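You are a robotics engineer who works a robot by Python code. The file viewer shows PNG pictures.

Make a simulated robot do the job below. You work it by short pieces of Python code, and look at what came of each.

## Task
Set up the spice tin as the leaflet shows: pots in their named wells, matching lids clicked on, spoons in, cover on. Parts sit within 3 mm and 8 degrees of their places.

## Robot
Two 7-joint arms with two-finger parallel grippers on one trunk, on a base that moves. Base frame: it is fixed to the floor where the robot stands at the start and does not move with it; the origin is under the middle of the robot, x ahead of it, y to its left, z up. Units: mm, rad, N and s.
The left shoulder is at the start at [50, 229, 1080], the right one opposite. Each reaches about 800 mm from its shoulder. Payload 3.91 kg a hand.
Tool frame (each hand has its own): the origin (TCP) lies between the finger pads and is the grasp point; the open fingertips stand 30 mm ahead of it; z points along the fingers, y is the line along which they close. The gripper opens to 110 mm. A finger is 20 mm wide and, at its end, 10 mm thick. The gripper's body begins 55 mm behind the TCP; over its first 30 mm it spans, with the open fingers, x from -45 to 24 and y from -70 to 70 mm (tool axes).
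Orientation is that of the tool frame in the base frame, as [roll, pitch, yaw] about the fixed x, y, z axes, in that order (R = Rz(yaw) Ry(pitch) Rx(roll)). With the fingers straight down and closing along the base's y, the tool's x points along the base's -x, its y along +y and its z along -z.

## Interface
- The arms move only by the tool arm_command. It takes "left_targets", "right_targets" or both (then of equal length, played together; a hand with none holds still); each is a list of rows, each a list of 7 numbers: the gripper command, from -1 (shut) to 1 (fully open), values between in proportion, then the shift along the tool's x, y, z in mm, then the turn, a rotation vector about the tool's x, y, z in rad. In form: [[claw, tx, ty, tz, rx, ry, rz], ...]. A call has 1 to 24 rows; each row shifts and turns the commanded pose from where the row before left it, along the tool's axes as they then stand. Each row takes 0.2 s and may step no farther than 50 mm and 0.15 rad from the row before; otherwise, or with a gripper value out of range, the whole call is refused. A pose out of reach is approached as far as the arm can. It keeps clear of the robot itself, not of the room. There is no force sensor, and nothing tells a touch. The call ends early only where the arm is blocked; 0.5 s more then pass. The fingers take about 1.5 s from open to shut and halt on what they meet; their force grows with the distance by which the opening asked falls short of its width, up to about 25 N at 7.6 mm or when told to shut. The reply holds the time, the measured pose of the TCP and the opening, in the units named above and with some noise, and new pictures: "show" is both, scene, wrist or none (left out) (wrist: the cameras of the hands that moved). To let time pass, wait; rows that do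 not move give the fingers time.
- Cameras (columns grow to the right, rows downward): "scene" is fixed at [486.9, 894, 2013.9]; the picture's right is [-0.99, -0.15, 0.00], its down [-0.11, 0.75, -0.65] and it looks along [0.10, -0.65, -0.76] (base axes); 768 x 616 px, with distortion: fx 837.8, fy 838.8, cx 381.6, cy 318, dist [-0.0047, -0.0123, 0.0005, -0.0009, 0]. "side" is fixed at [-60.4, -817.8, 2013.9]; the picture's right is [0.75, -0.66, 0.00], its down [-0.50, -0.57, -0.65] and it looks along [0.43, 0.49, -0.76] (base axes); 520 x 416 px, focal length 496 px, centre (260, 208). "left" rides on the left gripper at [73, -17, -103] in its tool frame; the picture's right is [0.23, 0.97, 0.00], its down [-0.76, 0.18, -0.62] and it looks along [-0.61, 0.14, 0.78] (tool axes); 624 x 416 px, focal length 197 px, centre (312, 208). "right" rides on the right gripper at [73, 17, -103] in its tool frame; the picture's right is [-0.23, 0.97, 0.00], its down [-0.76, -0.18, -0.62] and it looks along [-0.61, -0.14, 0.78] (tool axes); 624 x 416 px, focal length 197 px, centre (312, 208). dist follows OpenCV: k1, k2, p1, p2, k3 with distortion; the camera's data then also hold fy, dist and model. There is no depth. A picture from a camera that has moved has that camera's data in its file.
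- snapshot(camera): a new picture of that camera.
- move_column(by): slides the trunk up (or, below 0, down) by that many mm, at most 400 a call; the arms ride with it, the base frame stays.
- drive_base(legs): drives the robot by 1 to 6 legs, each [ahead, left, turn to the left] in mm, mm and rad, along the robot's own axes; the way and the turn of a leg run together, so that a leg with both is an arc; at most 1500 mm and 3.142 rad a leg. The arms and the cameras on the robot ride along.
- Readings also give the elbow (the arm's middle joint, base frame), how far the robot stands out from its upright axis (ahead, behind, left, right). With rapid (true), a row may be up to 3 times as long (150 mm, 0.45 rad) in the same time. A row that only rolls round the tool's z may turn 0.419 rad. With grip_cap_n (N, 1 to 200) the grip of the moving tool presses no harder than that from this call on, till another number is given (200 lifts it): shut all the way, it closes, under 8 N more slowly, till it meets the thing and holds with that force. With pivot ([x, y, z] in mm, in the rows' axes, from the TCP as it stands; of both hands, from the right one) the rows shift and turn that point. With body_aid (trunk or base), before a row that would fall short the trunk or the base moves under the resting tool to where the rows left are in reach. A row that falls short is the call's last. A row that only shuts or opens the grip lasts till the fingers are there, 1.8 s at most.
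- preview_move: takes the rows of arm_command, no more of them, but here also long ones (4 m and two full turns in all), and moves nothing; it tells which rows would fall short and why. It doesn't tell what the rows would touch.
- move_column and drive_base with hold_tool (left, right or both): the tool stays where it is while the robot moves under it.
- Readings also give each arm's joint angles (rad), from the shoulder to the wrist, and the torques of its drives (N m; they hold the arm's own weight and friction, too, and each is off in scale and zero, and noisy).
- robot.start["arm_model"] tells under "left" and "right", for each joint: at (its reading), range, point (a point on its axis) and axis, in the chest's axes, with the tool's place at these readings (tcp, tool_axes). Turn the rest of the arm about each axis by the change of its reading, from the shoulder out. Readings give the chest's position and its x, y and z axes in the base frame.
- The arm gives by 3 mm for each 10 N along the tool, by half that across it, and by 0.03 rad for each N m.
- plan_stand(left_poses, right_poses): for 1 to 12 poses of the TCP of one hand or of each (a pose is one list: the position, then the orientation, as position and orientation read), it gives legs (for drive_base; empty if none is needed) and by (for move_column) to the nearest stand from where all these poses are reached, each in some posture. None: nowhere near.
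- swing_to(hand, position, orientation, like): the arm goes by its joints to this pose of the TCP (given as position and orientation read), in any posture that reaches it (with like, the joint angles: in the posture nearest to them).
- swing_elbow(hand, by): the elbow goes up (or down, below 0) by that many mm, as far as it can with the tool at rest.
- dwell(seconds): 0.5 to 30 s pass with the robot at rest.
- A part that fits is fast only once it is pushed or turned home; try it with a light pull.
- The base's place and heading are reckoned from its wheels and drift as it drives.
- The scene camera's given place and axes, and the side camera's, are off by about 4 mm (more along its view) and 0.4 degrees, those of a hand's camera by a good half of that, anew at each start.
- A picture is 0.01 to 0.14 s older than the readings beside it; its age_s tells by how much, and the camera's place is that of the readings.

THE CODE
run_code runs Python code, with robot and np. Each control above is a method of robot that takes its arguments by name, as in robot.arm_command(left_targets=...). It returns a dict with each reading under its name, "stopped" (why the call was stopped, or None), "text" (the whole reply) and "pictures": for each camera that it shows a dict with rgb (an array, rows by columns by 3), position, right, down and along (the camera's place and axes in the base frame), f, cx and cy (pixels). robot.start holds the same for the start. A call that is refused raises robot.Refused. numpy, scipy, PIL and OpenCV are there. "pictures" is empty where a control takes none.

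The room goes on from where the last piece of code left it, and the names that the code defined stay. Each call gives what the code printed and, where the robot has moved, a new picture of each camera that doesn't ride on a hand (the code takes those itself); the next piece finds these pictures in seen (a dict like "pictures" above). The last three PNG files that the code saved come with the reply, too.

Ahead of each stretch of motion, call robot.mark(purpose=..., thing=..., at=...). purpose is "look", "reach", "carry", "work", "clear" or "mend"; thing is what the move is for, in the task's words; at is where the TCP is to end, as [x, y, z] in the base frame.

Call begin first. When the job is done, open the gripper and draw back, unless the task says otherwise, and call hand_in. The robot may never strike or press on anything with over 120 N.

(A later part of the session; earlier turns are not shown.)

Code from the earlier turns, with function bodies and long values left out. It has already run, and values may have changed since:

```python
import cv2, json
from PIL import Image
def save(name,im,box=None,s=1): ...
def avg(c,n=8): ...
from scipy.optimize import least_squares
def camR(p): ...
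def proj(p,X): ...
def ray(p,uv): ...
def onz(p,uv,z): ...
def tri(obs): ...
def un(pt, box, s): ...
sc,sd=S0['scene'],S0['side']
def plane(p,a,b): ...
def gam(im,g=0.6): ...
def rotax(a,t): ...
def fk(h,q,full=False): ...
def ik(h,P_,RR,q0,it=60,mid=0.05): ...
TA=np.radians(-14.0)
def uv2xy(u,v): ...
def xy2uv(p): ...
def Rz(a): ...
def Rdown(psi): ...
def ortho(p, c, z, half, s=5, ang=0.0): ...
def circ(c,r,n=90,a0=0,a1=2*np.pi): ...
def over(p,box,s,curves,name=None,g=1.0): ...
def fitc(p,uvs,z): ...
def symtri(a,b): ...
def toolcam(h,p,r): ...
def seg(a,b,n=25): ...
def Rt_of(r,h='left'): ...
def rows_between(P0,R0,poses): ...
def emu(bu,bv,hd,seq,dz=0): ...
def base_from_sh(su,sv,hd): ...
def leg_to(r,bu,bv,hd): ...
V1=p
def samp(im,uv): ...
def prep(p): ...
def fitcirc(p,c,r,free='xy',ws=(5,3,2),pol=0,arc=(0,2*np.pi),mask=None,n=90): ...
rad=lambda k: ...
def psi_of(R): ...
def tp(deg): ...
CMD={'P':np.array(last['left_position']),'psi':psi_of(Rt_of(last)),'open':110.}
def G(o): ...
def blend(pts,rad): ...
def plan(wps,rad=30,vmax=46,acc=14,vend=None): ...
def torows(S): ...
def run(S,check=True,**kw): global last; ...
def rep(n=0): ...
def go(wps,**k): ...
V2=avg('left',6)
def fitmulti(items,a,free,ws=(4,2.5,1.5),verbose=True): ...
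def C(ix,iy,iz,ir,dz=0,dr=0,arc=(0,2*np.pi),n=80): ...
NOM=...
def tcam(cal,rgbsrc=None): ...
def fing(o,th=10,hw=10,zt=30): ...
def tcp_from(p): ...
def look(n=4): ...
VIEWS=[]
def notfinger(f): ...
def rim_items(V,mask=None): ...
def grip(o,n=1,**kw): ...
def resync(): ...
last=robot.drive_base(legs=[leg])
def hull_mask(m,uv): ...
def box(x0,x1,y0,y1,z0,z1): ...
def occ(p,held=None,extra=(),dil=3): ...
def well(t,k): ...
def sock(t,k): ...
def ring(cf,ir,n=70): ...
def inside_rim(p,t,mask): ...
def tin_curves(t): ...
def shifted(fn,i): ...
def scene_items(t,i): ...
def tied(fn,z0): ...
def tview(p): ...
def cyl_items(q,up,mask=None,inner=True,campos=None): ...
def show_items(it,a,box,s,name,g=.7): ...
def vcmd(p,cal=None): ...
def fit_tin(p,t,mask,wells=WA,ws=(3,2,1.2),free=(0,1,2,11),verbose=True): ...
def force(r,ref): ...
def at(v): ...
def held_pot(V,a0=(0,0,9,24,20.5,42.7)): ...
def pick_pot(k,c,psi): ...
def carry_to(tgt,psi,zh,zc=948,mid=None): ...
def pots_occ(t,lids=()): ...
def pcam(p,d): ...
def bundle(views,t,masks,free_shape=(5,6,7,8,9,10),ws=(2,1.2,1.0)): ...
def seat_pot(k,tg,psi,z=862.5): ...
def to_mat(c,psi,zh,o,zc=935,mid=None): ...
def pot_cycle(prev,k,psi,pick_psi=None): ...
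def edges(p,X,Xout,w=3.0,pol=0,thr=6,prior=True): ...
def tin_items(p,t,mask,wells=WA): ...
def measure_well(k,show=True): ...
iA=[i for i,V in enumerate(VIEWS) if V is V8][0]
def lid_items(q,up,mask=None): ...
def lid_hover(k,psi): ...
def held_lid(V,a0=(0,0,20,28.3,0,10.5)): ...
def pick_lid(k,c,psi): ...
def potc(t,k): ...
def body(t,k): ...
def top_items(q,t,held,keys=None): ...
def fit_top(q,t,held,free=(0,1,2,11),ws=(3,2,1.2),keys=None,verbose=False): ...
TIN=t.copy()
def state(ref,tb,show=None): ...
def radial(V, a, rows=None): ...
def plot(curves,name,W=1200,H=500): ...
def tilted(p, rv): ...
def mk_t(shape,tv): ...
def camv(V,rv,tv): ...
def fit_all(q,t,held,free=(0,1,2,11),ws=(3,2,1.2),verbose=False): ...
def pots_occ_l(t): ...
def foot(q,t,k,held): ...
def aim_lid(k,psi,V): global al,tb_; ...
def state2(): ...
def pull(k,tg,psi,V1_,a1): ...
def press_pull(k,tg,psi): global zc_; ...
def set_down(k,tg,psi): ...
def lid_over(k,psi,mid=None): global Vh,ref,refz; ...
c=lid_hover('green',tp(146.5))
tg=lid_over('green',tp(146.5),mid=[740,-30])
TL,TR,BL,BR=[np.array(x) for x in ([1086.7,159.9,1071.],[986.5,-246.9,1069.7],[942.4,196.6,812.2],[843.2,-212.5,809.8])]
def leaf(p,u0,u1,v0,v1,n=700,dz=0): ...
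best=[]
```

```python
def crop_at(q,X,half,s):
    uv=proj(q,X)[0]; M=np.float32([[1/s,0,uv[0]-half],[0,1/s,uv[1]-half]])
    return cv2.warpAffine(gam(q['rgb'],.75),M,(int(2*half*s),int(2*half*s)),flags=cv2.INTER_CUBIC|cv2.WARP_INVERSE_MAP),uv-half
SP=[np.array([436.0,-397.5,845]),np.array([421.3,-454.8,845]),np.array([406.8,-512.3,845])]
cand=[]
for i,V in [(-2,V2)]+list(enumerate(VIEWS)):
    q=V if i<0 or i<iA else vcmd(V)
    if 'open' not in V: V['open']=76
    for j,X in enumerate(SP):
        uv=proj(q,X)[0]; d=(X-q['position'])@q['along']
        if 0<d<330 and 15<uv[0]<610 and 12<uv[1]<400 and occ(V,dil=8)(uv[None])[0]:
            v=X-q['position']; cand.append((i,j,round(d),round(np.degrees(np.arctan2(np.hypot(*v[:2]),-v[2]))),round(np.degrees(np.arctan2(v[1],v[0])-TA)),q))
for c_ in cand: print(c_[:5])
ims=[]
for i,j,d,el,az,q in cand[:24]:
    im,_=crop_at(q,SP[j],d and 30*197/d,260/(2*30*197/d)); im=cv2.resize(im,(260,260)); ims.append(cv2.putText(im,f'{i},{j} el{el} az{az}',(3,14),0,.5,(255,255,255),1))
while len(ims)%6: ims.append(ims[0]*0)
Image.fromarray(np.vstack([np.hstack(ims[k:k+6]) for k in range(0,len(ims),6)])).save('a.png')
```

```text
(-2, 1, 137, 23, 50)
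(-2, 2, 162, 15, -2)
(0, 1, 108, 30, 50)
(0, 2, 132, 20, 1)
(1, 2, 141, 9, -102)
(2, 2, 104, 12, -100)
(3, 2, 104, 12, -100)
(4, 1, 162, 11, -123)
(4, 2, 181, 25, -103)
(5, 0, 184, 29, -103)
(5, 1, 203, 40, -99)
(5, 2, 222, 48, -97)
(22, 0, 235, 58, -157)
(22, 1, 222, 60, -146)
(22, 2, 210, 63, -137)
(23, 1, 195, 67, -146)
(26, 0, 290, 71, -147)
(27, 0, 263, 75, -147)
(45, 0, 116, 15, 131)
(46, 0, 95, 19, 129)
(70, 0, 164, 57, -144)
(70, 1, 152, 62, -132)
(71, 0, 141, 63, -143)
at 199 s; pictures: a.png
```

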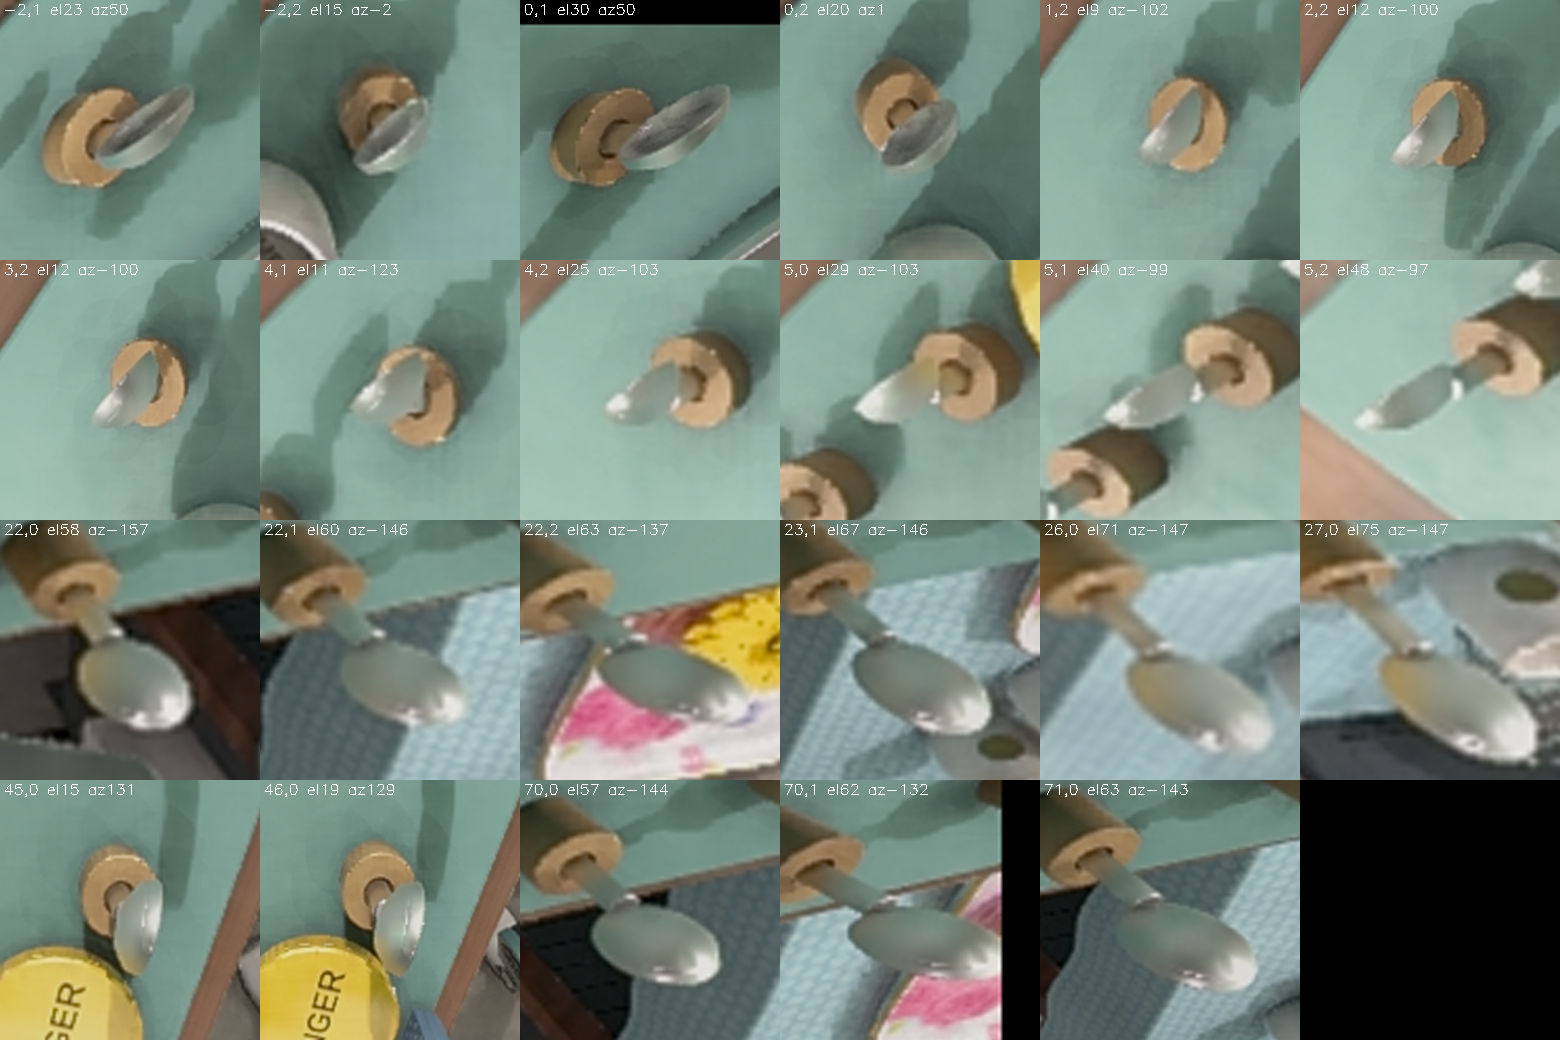

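```python
def sil_ell(cp,c,ax,R,n=60):
    # outline of an ellipsoid seen from cp
    A=R@np.diag(ax); e=np.linalg.solve(A,cp-c); d=np.linalg.norm(e); w=e/d; b1=np.cross(w,[.1,.2,1]); b1/=np.linalg.norm(b1); b2=np.cross(w,b1)
    t=np.linspace(0,2*np.pi,n); S=w/d+np.sqrt(1-1/d**2)*(np.cos(t)[:,None]*b1+np.sin(t)[:,None]*b2)
    return S,c+S@A.T,c+1.1*S@A.T
# a: x,y (stem), yaw, z_bowl, half width, half height, depth, rim offset, stem r, holder z, holder r
def spoon_model(a,cp,up=1):
    R=Rz(a[2]); c=np.array([a[0],a[1],a[3]])+R[:,0]*a[7]; t=np.linspace(0,2*np.pi,60)
    rim=c+np.outer(np.cos(t),R[:,1])*a[4]+np.outer(np.sin(t),[0,0,1])*a[5]
    S,X,Xo=sil_ell(cp,c,[a[6],a[4],a[5]],R)
    return rim,c+(rim-c)*1.1,S,X,Xo,c,R
def spoon_items(q,a0,holder=True,up=1,mask=None):
    cp=q['position']; rim,rimo,S,X,Xo,c,R=spoon_model(a0,cp); keep=S[:,0]>0.05
    A=R@np.diag([a0[6],a0[4],a0[5]]); e=np.linalg.solve(A,cp-c); Sr=np.linalg.solve(A,(rim-c).T).T
    front=e[0]<0; vis=(Sr@e>1) if front else (Sr@e<1)
    notstem=lambda P_:(np.abs((P_-c)@R[:,1])>4.5)|(up*(P_[:,2]-c[2])>0)
    vis&=notstem(rim); keep&=notstem(X)
    mm=(lambda f:np.ones(len(f),bool)) if mask is None else mask
    it=[(q,lambda a:spoon_model(a,cp)[:2],0,lambda f:vis&mm(f)),(q,lambda a:spoon_model(a,cp)[3:5],0,lambda f:keep&mm(f))]
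    if holder:
        hull=cv2.convexHull(proj(q,np.vstack([rimo,Xo,circ([a0[0],a0[1],a0[9]],4,12)])).astype(np.float32))
        it.append((q,C(0,1,9,10,n=50),0,lambda f:np.array([cv2.pointPolygonTest(hull,(float(x),float(y)),True)<-1.5 for x,y in f])&mm(f)))
    return it
def draw_spoon(q,a,size=400,half=26):
    d=(np.r_[a[:2],a[3]-8]-q['position'])@q['along']; h=half*197/d; s=size/(2*h); im,o=crop_at(q,np.r_[a[:2],a[3]-8],h,s); im=np.ascontiguousarray(im)
    rim,_,S,X,_,c,R=spoon_model(a,q['position'])
    for P_,col in [(rim,(255,0,255)),(X[S[:,0]>0],(0,255,255)),(circ([a[0],a[1],a[9]],a[10],40),(0,0,255)),(circ([a[0],a[1],a[9]],a[8],16),(255,0,0))]:
        for uv in (proj(q,P_)-o)*s: cv2.circle(im,tuple(int(round(x)) for x in uv),1,col,-1)
    return cv2.resize(im,(size,size))
def getq(i): return V2 if i<0 else (VIEWS[i] if i<iA else vcmd(VIEWS[i]))
sets={0:[45,46,70,22,5],2:[-2,0,1,3,4],1:[-2,0,4]}
SA_={}; ims=[]
for j,ii in sets.items():
    a=np.array([SP[j][0],SP[j][1],TA,851,10,11,6.5,-3,3,826,10.5])
    ims+=[draw_spoon(getq(i),a,300) for i in ii]+[np.zeros((300,300,3),np.uint8)]*(5-len(ii))
Image.fromarray(np.vstack([np.hstack(ims[k:k+5]) for k in range(0,15,5)])).save('a.png')
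```

```text
at 199 s; pictures: a.png
```

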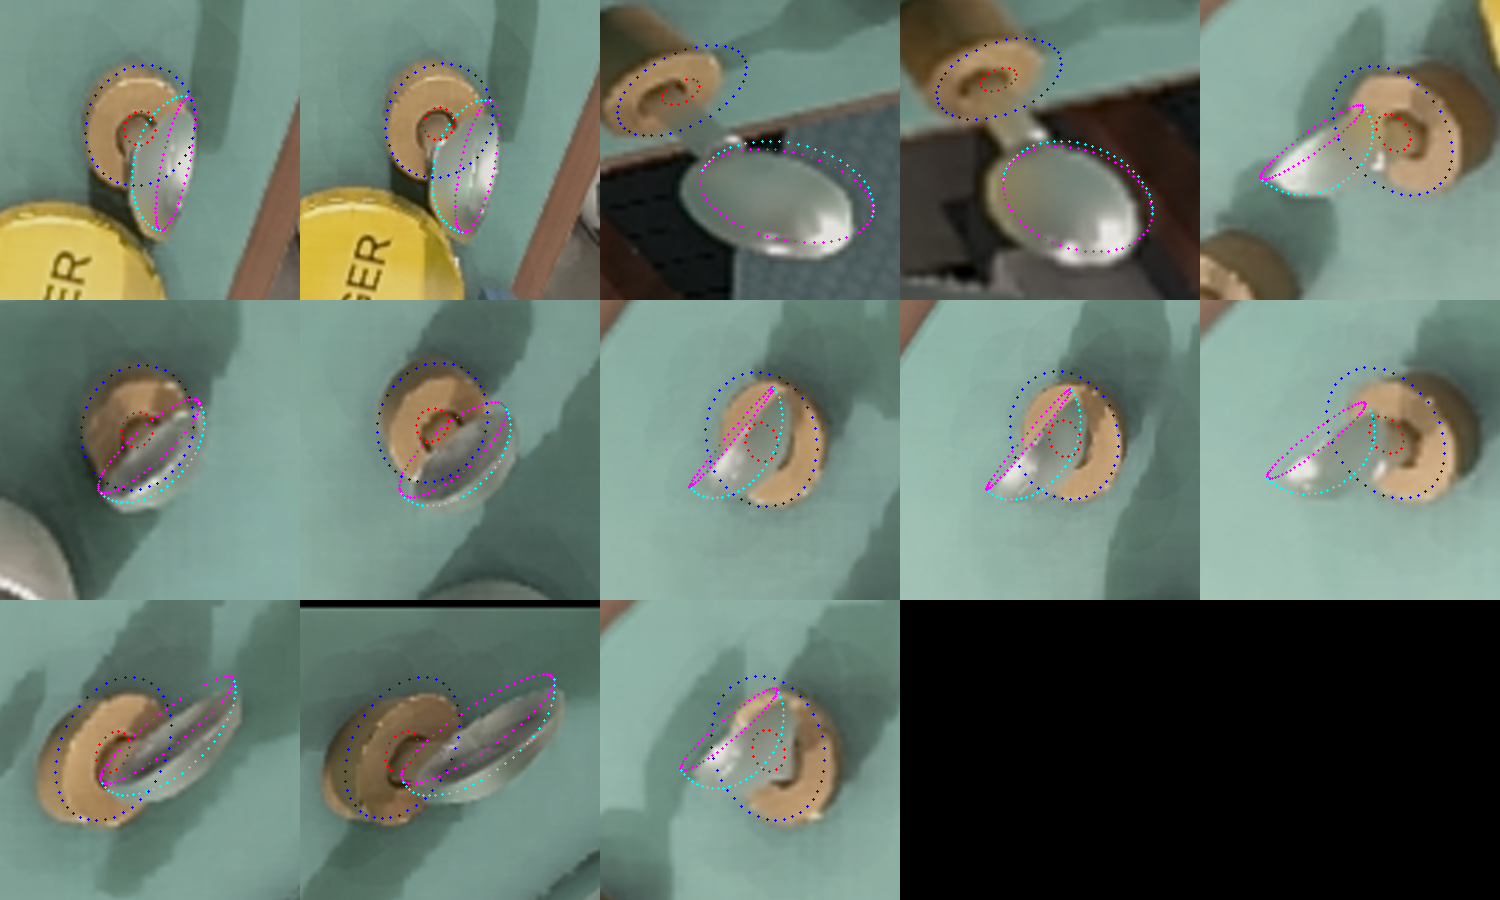

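```python
vl=[(j,i) for j,ii in sets.items() for i in ii]
sh=np.array([851,10.3,11,6.5,-3,3,826,10.]); XY=np.array([SP[j][:2] for j,i in vl]); YW=np.full(3,TA)
def aof(sh,XY,YW,n): return np.r_[XY[n],YW[vl[n][0]],sh]
for n,(j,i) in enumerate(vl):
    a=aof(sh,XY,YW,n); a=fitmulti(spoon_items(getq(i),a),a,[0,1],ws=(5,3,2),verbose=False); XY[n]=a[:2]
XY0=XY.copy(); fi=[0,1,2,3,4,6,7]
for w in [2.5,1.5,1.2]:
    E=[]
    for n,(j,i) in enumerate(vl):
        a=aof(sh,XY,YW,n); q=getq(i); e=[]
        for _,fn,pol,m in spoon_items(q,a):
            X,Xo=fn(a); f,nn,st,ok=edges(q,X,Xo,w,pol); e.append((fn,f,nn,ok&m(f)))
        E.append((q,e))
    def res(v):
        s=sh.copy(); s[fi]=v[:7]; yw=v[7:10]; xy=v[10:].reshape(-1,2); out=[]
        for n,(q,e) in enumerate(E):
            a=aof(s,xy,yw,n); out+=[((proj(q,fn(a)[0])-f)*nn).sum(1)[ok] for fn,f,nn,ok in e]
            grp=[m for m in range(len(vl)) if vl[m][0]==vl[n][0]]; out.append(np.repeat((xy[n]-xy[grp].mean(0))*.2,4))
        return np.concatenate(out)
    o=least_squares(res,np.r_[sh[fi],YW,XY.ravel()],loss='soft_l1',f_scale=.3,max_nfev=15)
    sh[fi]=o.x[:7]; YW=o.x[7:10]; XY=o.x[10:].reshape(-1,2)
print(sh.round(2),np.degrees(YW-TA).round(1),np.median(np.abs(o.fun))); print(np.c_[vl,XY.round(1)])
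ims=[draw_spoon(getq(i),aof(sh,XY,YW,n),300) for n,(j,i) in enumerate(vl)]; ims+=[ims[0]*0]*2
Image.fromarray(np.vstack([np.hstack(ims[k:k+5]) for k in range(0,15,5)])).save('a.png')
Image.fromarray(np.hstack([draw_spoon(getq(i),aof(sh,XY,YW,n),700,20) for n,(j,i) in enumerate(vl) if (j,i) in [(0,46),(0,70)]])).save('b.png')
```

```text
[851.23   9.87  11.27   6.96  -3.44   3.   825.47   9.95] [-2.5 -2.  -1.1] 0.21563721947379488
[[   0.    45.   436.3 -395.9]
 [   0.    46.   436.3 -396. ]
 [   0.    70.   436.2 -394.7]
 [   0.    22.   436.9 -395.3]
 [   0.     5.   437.9 -396.6]
 [   2.    -2.   408.4 -513.2]
 [   2.     0.   405.9 -511.5]
 [   2.     1.   408.2 -511.7]
 [   2.     3.   408.1 -512.4]
 [   2.     4.   408.2 -509.8]
 [   1.    -2.   423.4 -455.3]
 [   1.     0.   424.1 -454.9]
 [   1.     4.   423.6 -454.1]]
at 199 s; pictures: a.png, b.png
```

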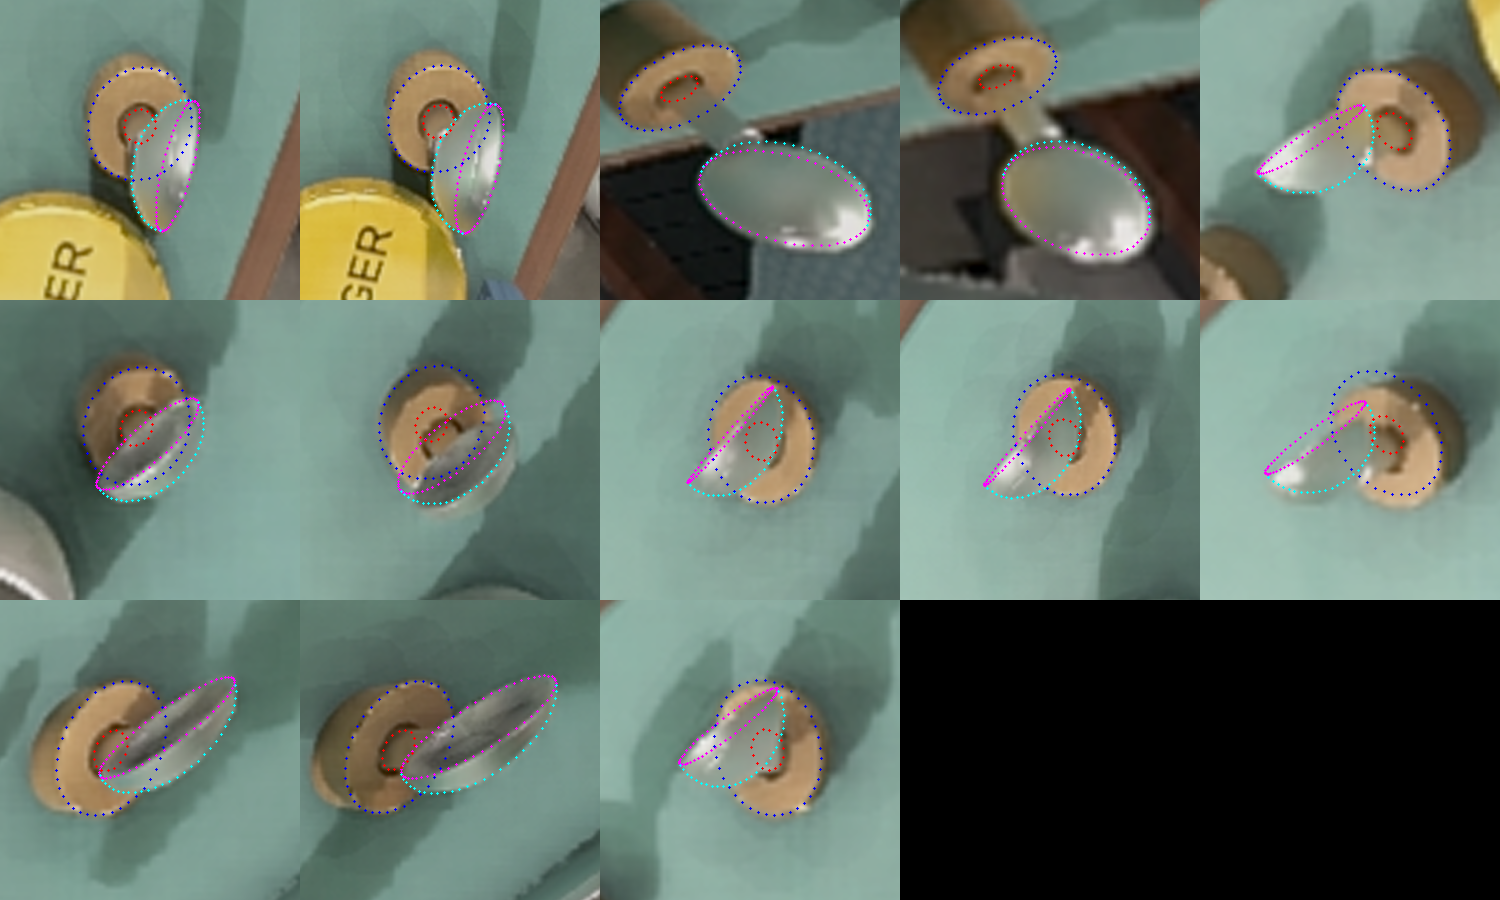

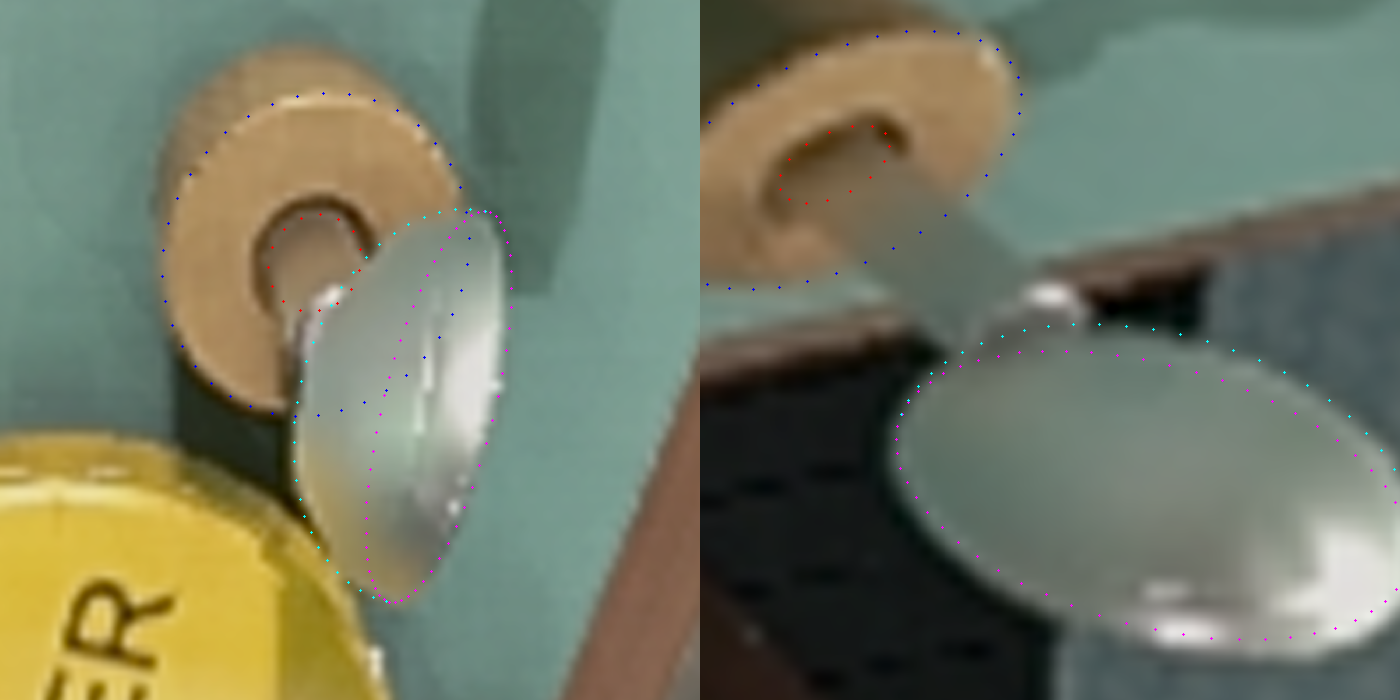

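```python
for uv in [(238.3,171.7),(226.5,173.5),(383,197),(391.5,203.5)]:
    d=ray(NOM,uv)[0]; print((NOM['position']+d*(10-NOM['position'][0])/d[0]).round(1))
SH=sh.copy(); SH[[1,2,3,4]]=[10,11.25,7,-3.5]
SPN=[np.r_[436.5,-395.6,TA-.04,SH],np.r_[422.5,-453.6,TA-.035,SH],np.r_[407.7,-511.2,TA-.02,SH]]
def spoon_hover(j,xo,mid=(720,-60),up=915):
    a=SPN[j].copy(); psi=a[2]+np.pi/2; c=np.r_[a[:2],0]-Rdown(psi)@np.array([xo,0,0])
    robot.mark(purpose='reach',thing=f'spoon {j+1}',at=at([c[0],c[1],877.5]))
    x,y=CMD['P'][:2]
    go([[x,y,up,CMD['psi'],CMD['open']],[mid[0],mid[1],935,(CMD['psi']+psi)/2,34],[c[0],c[1],925,psi,28],[c[0],c[1],905,psi,28]],rad=[12,100,10])
    return spoon_look(a)
def spoon_look(a):
    V=look(6); q=vcmd(V); m=occ(V,dil=1); b=fitmulti(spoon_items(q,a,mask=m),a,[0,1],ws=(6,4,2.5))
    def f(fn): 
        def g(v):
            w=v[:11].copy(); w[[3,9]]+=v[11]; return fn(w)
        return g
    it=[(p,f(fn),pol,mm) for p,fn,pol,mm in spoon_items(q,b,mask=m)]
    v=fitmulti(it,np.r_[b,0],[0,1,2,11],ws=(2,1.3)); b=v[:11].copy(); b[[3,9]]+=v[11]
    bb=fitmulti(spoon_items(q,b,False,mask=m),b,[0,1],ws=(1.5,1.2),verbose=False); print('bowl alone',(bb[:2]-b[:2]).round(2),'yaw',np.degrees(b[2]-TA).round(1))
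    Image.fromarray(np.hstack([draw_spoon(q,b,700,26),cv2.resize(V['rgb'][40:240,220:420],(700,700),interpolation=cv2.INTER_CUBIC)])).save('c.png')
    if np.linalg.norm(b[:2]-a[:2])>7: raise RuntimeError('spoon not where expected')
    return b
b=spoon_hover(0,-3.5)
Vs=avg('scene',6); save('a.png',Vs['rgb'],(150,410,325,585),5)
```

```text
[ 10.  -46.2   1.7]
[ 10.  -51.4  -2.7]
[10.  47.3  5.9]
[10.  51.5 -0.1]
t=203.4 rows=21 cmd=[ 435.5 -399.   905. ] err=[-0.2 -1.2 -0.3] rot=[ 5. -1.  4.] open=28.5 elbow=[ 584. -140. 1088.] chest=[182.9, 5.3, 1082.3]
   q=[1.588, 0.056, -1.557, 1.307, -1.557, 1.595, 0.304] tau=[14.51, 0.69, 5.85, 0.88, -0.17, -0.05, 0.23]
cam-cmd [1.1 2.6 0.3] [ 3.2 -2.6  3.5]
[ 436.61 -396.57   -0.28  851.23   10.     11.25    7.     -3.5     3.    825.47    9.95] med 0.42 n 78
[ 436.16 -398.57   -0.26  851.23   10.     11.25    7.     -3.5     3.    825.47    9.95    4.32] med 0.24 n 76
bowl alone [0.01 0.14] yaw -0.8
at 203 s; pictures: scene, side, c.png, a.png
```

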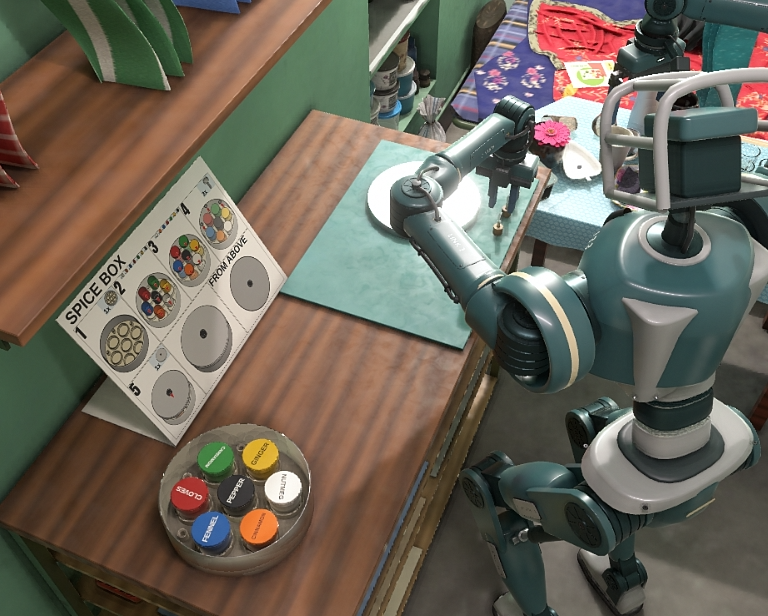

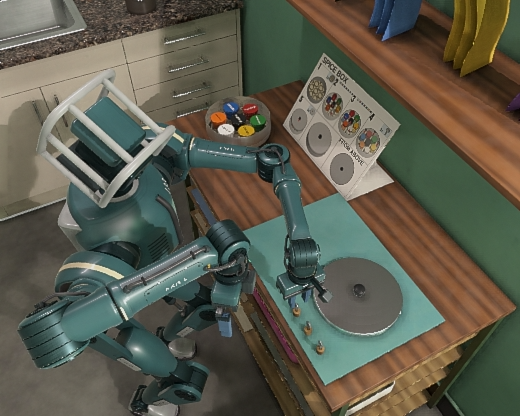

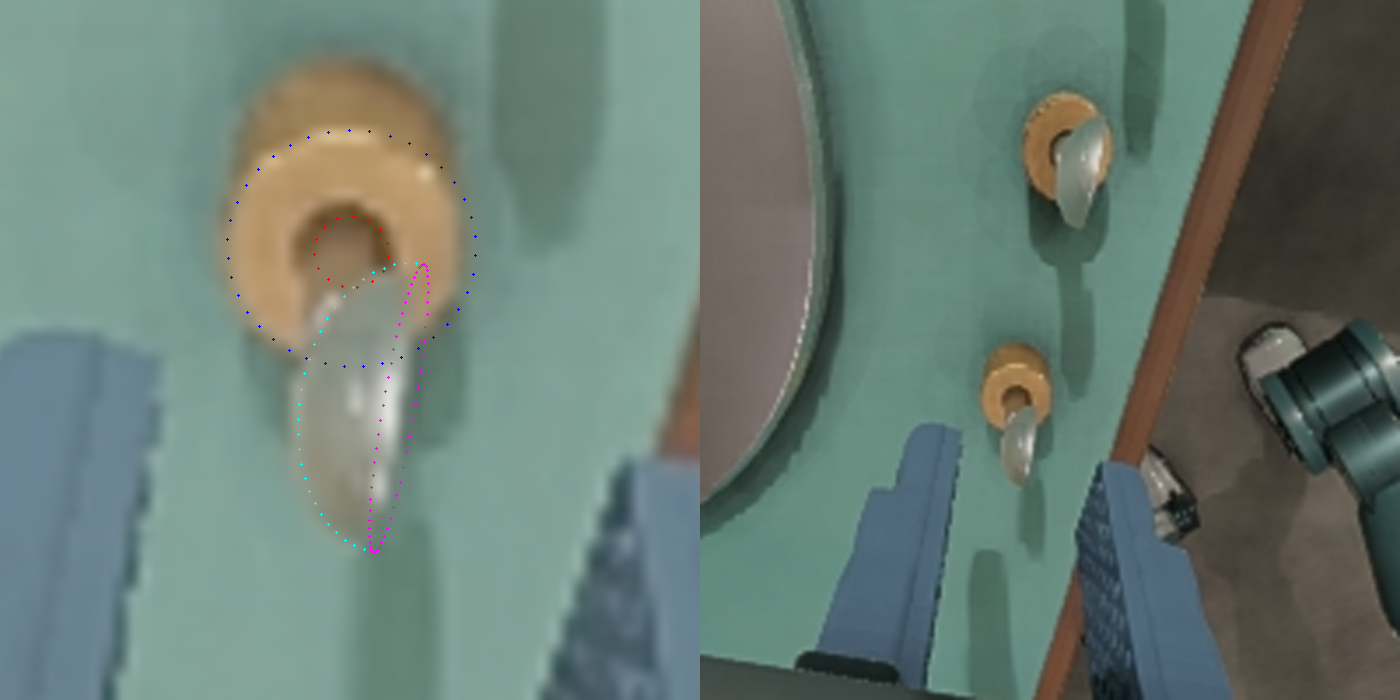

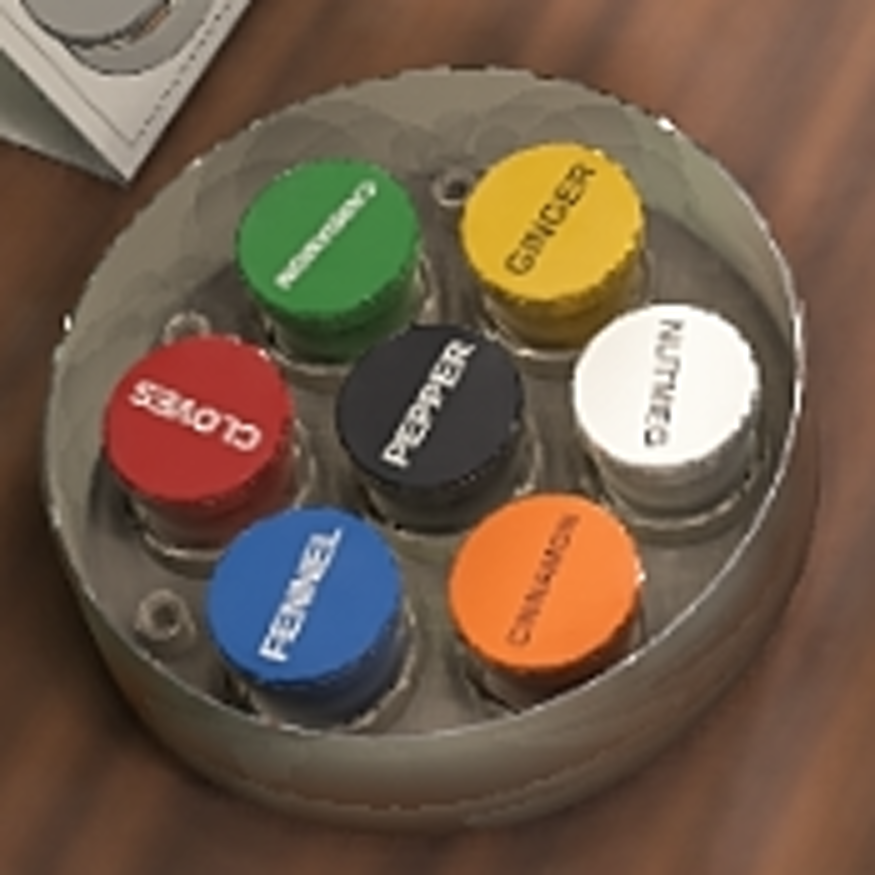

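```python
def spoon_fit(V,a,show='c.png'):
    q=vcmd(V); m=occ(V,dil=1); b=fitmulti(spoon_items(q,a,mask=m),a,[0,1],ws=(6,4,2.5),verbose=False)
    b=fitmulti(spoon_items(q,b,mask=m),b,[0,1],ws=(2,1.3))
    bb=fitmulti(spoon_items(q,b,False,mask=m),b,[0,1],ws=(1.5,1.2),verbose=False); print('bowl alone',(bb[:2]-b[:2]).round(2),'in tool',(Rdown(CMD['psi']).T@(np.r_[b[:2],b[3]]-CMD['P'])).round(1))
    Image.fromarray(np.hstack([draw_spoon(q,b,700,26),cv2.resize(V['rgb'][60:240,230:410],(700,700),interpolation=cv2.INTER_CUBIC)])).save(show)
    if np.linalg.norm(b[:2]-a[:2])>7: raise RuntimeError('spoon not where expected')
    return b
def spoon_look(a): return spoon_fit(look(6),a)
b=spoon_fit(VIEWS[-1],SPN[0],'a.png')
def spoon_down(b,xo):
    psi=CMD['psi']; c=np.r_[b[:2],0]-Rdown(psi)@np.array([xo,0.1,0])
    go([[c[0],c[1],894,psi,22],[c[0],c[1],877.5,psi,18]],rad=4,acc=10)
    return spoon_fit(look(6),b,'b.png')
b2=spoon_down(b,-3.5)
```

```text
[ 436.5  -396.58   -0.28  851.23   10.     11.25    7.     -3.5     3.    825.47    9.95] med 0.37 n 77
bowl alone [-0.21  0.08] in tool [-2.6 -0.3 53.8]
t=204.7 rows=3 cmd=[ 435.6 -400.   877.5] err=[ 0.8  1.  -1.2] rot=[ 4. -3.  4.] open=18.1 elbow=[ 584. -138. 1074.] chest=[183.0, 5.3, 1082.3]
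   q=[1.545, 0.054, -1.587, 1.299, -1.592, 1.553, 0.298] tau=[14.58, -0.13, 5.61, 0.75, -0.15, -0.04, 0.17]
cam-cmd [ 1.4  1.  -0.1] [ 4.2 -2.5  2. ]
[ 436.56 -396.55   -0.28  851.23   10.     11.25    7.     -3.5     3.    825.47    9.95] med 0.3 n 59
bowl alone [0.11 0.11] in tool [-3.5  0.1 26.3]
at 205 s; pictures: scene, side, a.png, b.png
```

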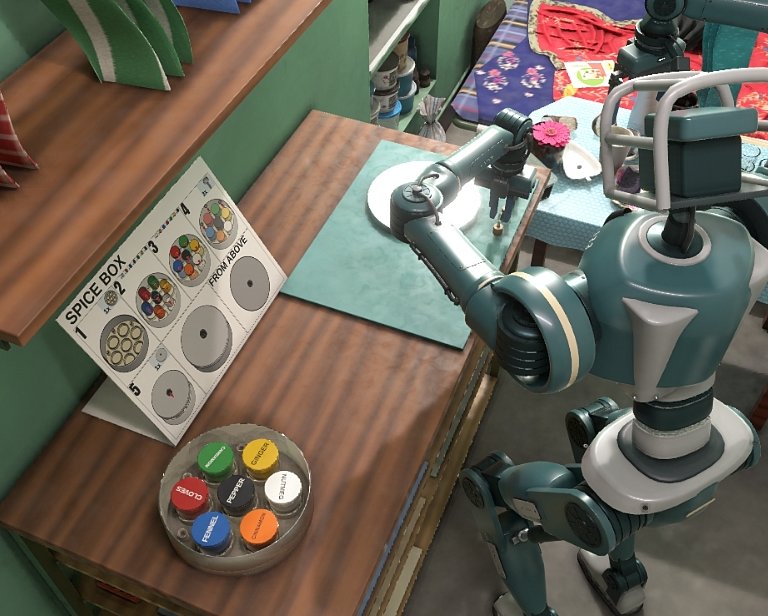

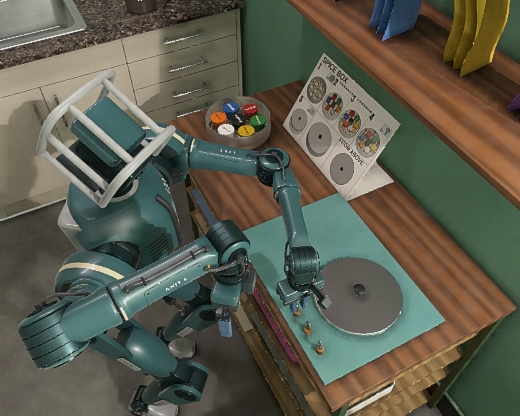

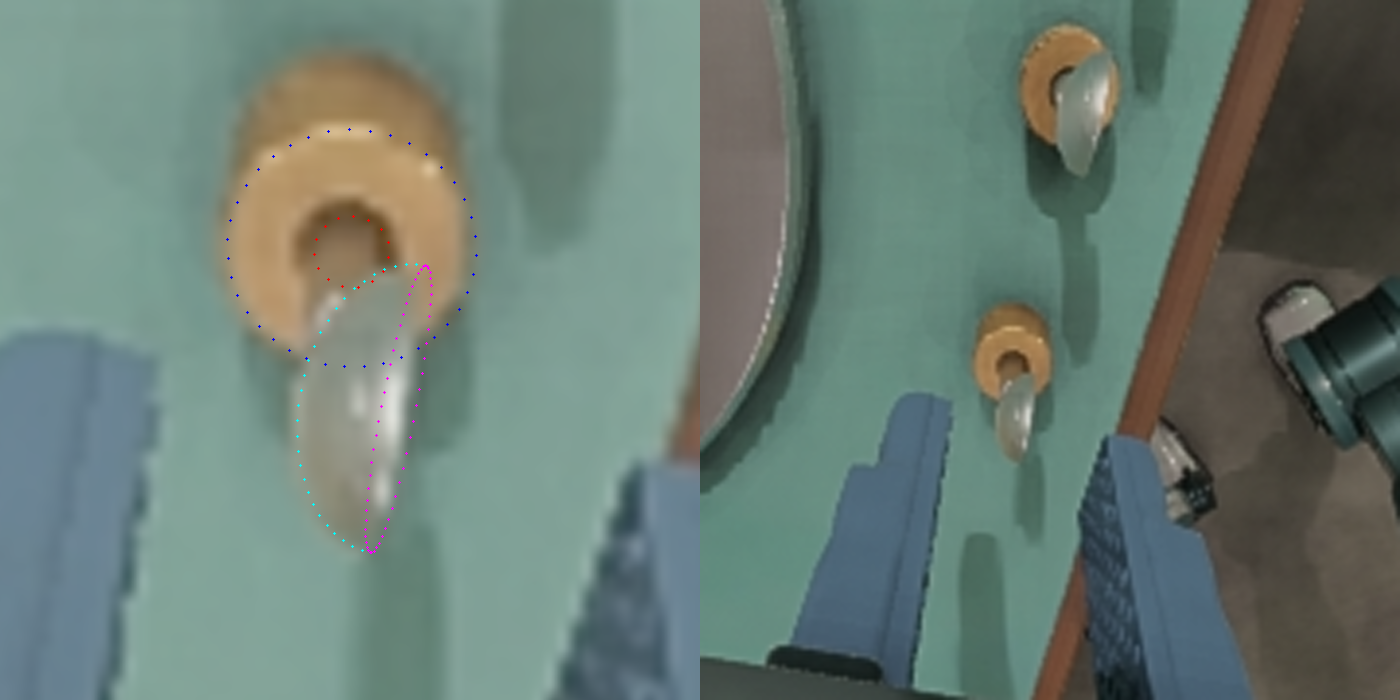

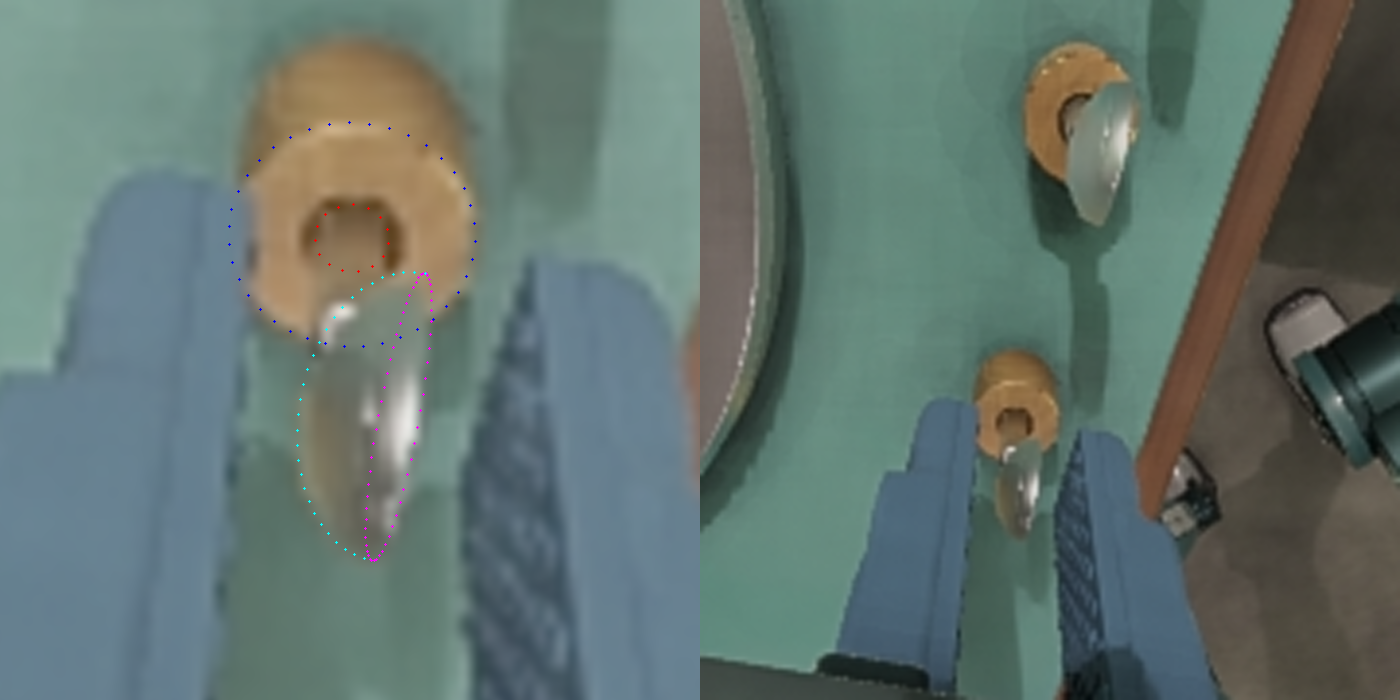

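```python
grip(0); Vg=look(6)
assert 4<last['left_opening']<9
s=sock(TIN,'s3'); robot.mark(purpose='carry',thing='spoon 1',at=at([s[0],s[1],875]))
x,y=CMD['P'][:2]; go([[x,y,925,CMD['psi'],0]],acc=10)
Vg2=look(8)
Image.fromarray(np.hstack([cv2.resize(gam(V['rgb'],.7)[130:215,280:350],None,fx=11,fy=11,interpolation=cv2.INTER_CUBIC) for V in [Vg,Vg2]])).save('a.png')
save('b.png',Vg2['rgb'],(200,20,440,240),4)
```

```text
t=205.3 rows=1 cmd=[ 435.6 -400.   877.5] err=[ 0.8  1.  -1.3] rot=[ 4. -3.  4.] open=5.6 elbow=[ 584. -138. 1074.] chest=[183.0, 5.3, 1082.3]
   q=[1.545, 0.054, -1.587, 1.299, -1.592, 1.552, 0.298] tau=[14.75, -0.18, 5.75, 0.84, -0.11, 0.03, 0.18]
cam-cmd [ 1.4  1.  -0.2] [ 4.1 -2.5  2.1]
t=206.4 rows=4 cmd=[ 435.6 -400.   925. ] err=[-0.1  0.9 -1.5] rot=[ 4. -3.  4.] open=5.6 elbow=[ 584. -141. 1097.] chest=[183.0, 5.4, 1082.3]
   q=[1.616, 0.052, -1.536, 1.295, -1.536, 1.625, 0.298] tau=[15.35, -0.33, 6.04, 0.33, -0.01, 0.09, 0.21]
cam-cmd [ 2.   2.7 -2. ] [ 3.5 -2.9  3.7]
at 206 s; pictures: scene, side, a.png, b.png
```

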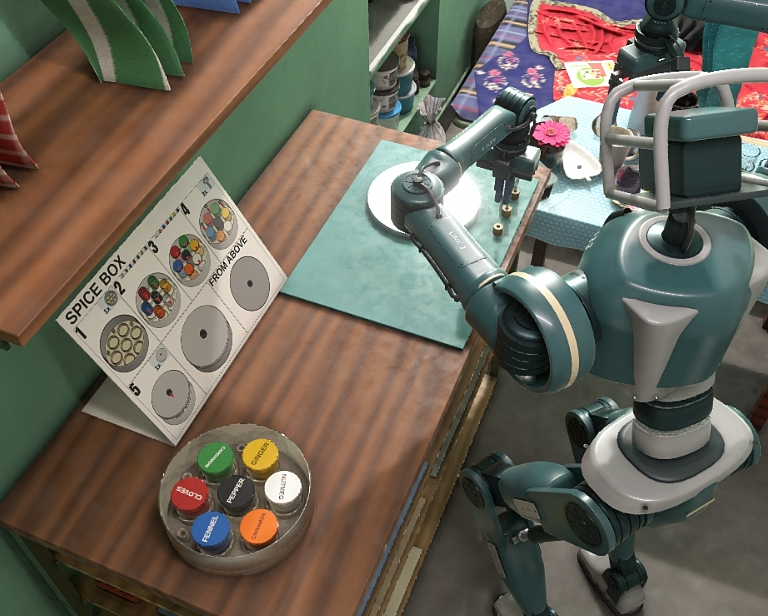

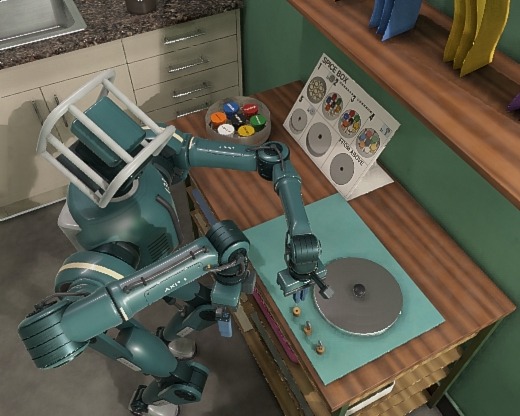

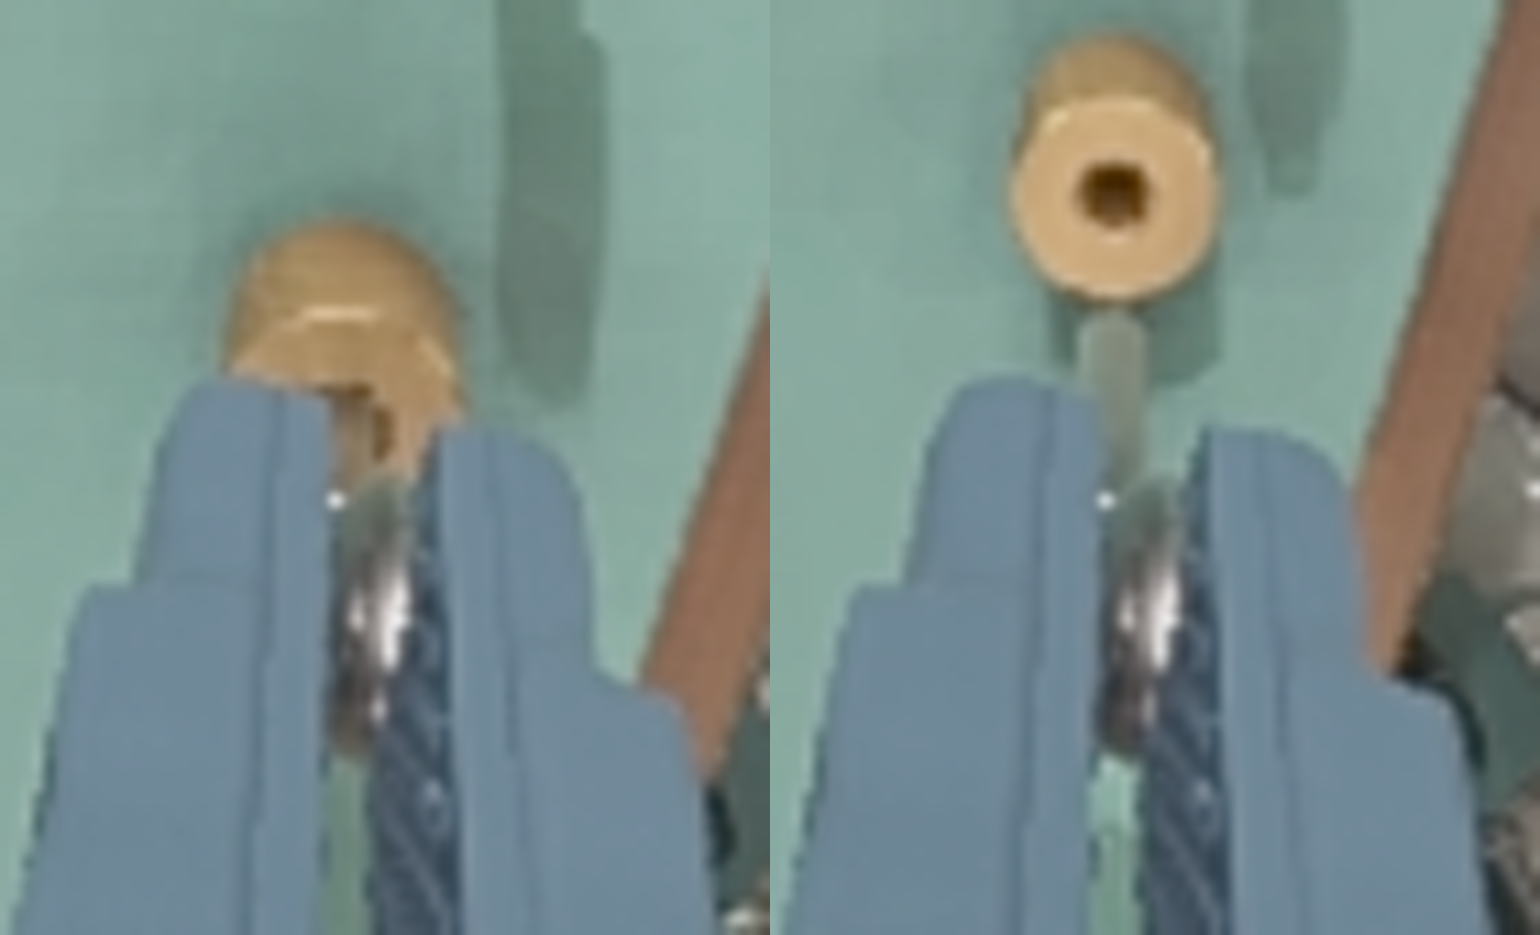

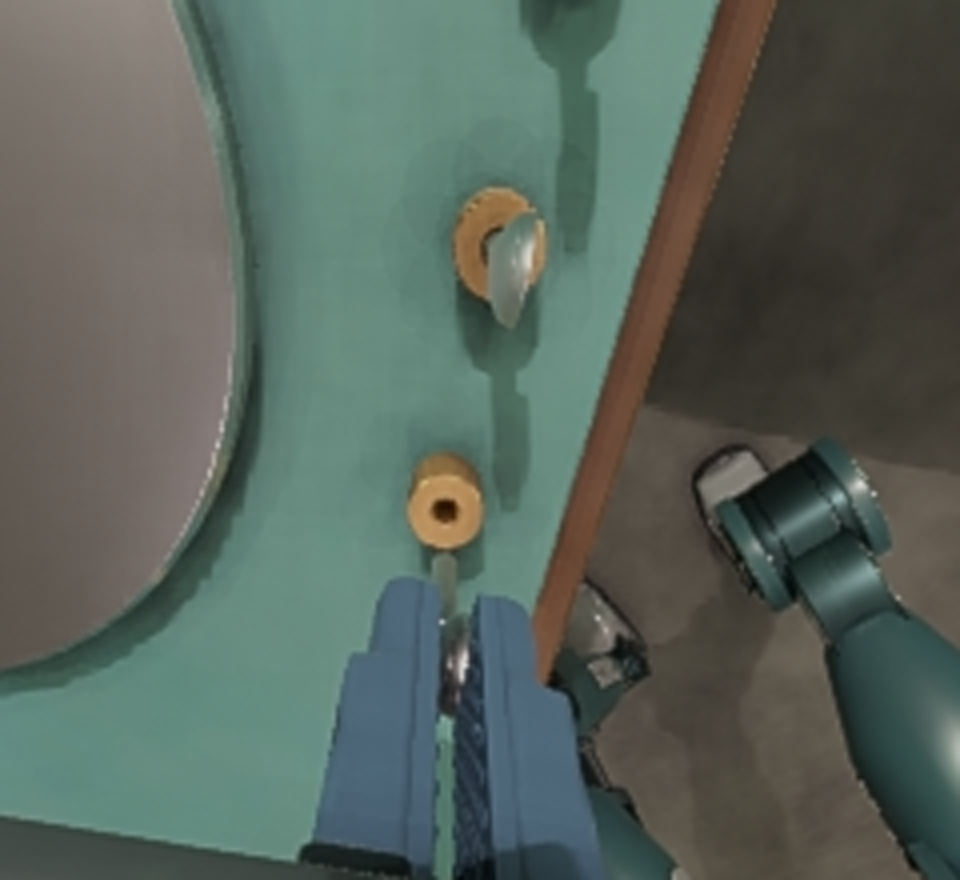

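```python
def stem_items(V):
    q=tview(V); m=occ(V,dil=0); it=cyl_items(q,-1,None,inner=False)
    def sidef(fn): return lambda a:tuple(x[8:] for x in fn(a))
    return [it[0],(q,sidef(it[2][1]),0,None),(q,sidef(it[3][1]),0,None)]
def held_stem(V,xo,L=69.3,free=(0,1),name='a.png'):
    a=np.array([xo,0,L-18,2.9,0,18.]); it=stem_items(V); a=fitmulti(it,a,free,ws=(2.5,1.5,1))
    show_items(it,a,(295,140,335,185),20,name); return np.array([a[0],a[1],a[2]+a[5]])
tip=held_stem(Vg2,-3.5); print(tip)
print(held_stem(Vg2,-3.5,free=(1,2),name='b.png'))
psi=TIN[2]+np.pi/2; w=sock(TIN,'s3')-Rdown(psi)@np.array([tip[0],tip[1],0])
go([[720,-60,950,psi,0],[w[0],w[1],948,psi,0],[w[0],w[1],915,psi,0]],rad=[200,12])
Vk=look(8); save('c.png',gam(Vk['rgb'],.7),(150,0,470,250),4)
```

```text
[-3.28  0.05 51.3   2.9   0.   18.  ] med 0.14 n 64
[-3.2809861   0.05081911 69.3       ]
[-3.5   0.1  51.82  2.9   0.   18.  ] med 0.14 n 63
[-3.5         0.10024184 69.82101701]
t=211.4 rows=23 cmd=[878.7 350.6 915. ] err=[ 1.1  0.6 -0.4] rot=[ 0. -3. -0.] open=5.6 elbow=[ 579.  359. 1081.] chest=[183.0, 5.9, 1079.3]
   q=[1.609, 1.906, -1.494, 1.089, -1.637, 1.663, -1.792] tau=[-0.49, -0.09, 5.44, 1.32, -0.01, 0.04, 0.22]
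cam-cmd [ 0.7  4.  -1.2] [ 0.8 -3.1 -0.7]
at 211 s; pictures: scene, side, a.png, b.png, c.png
```

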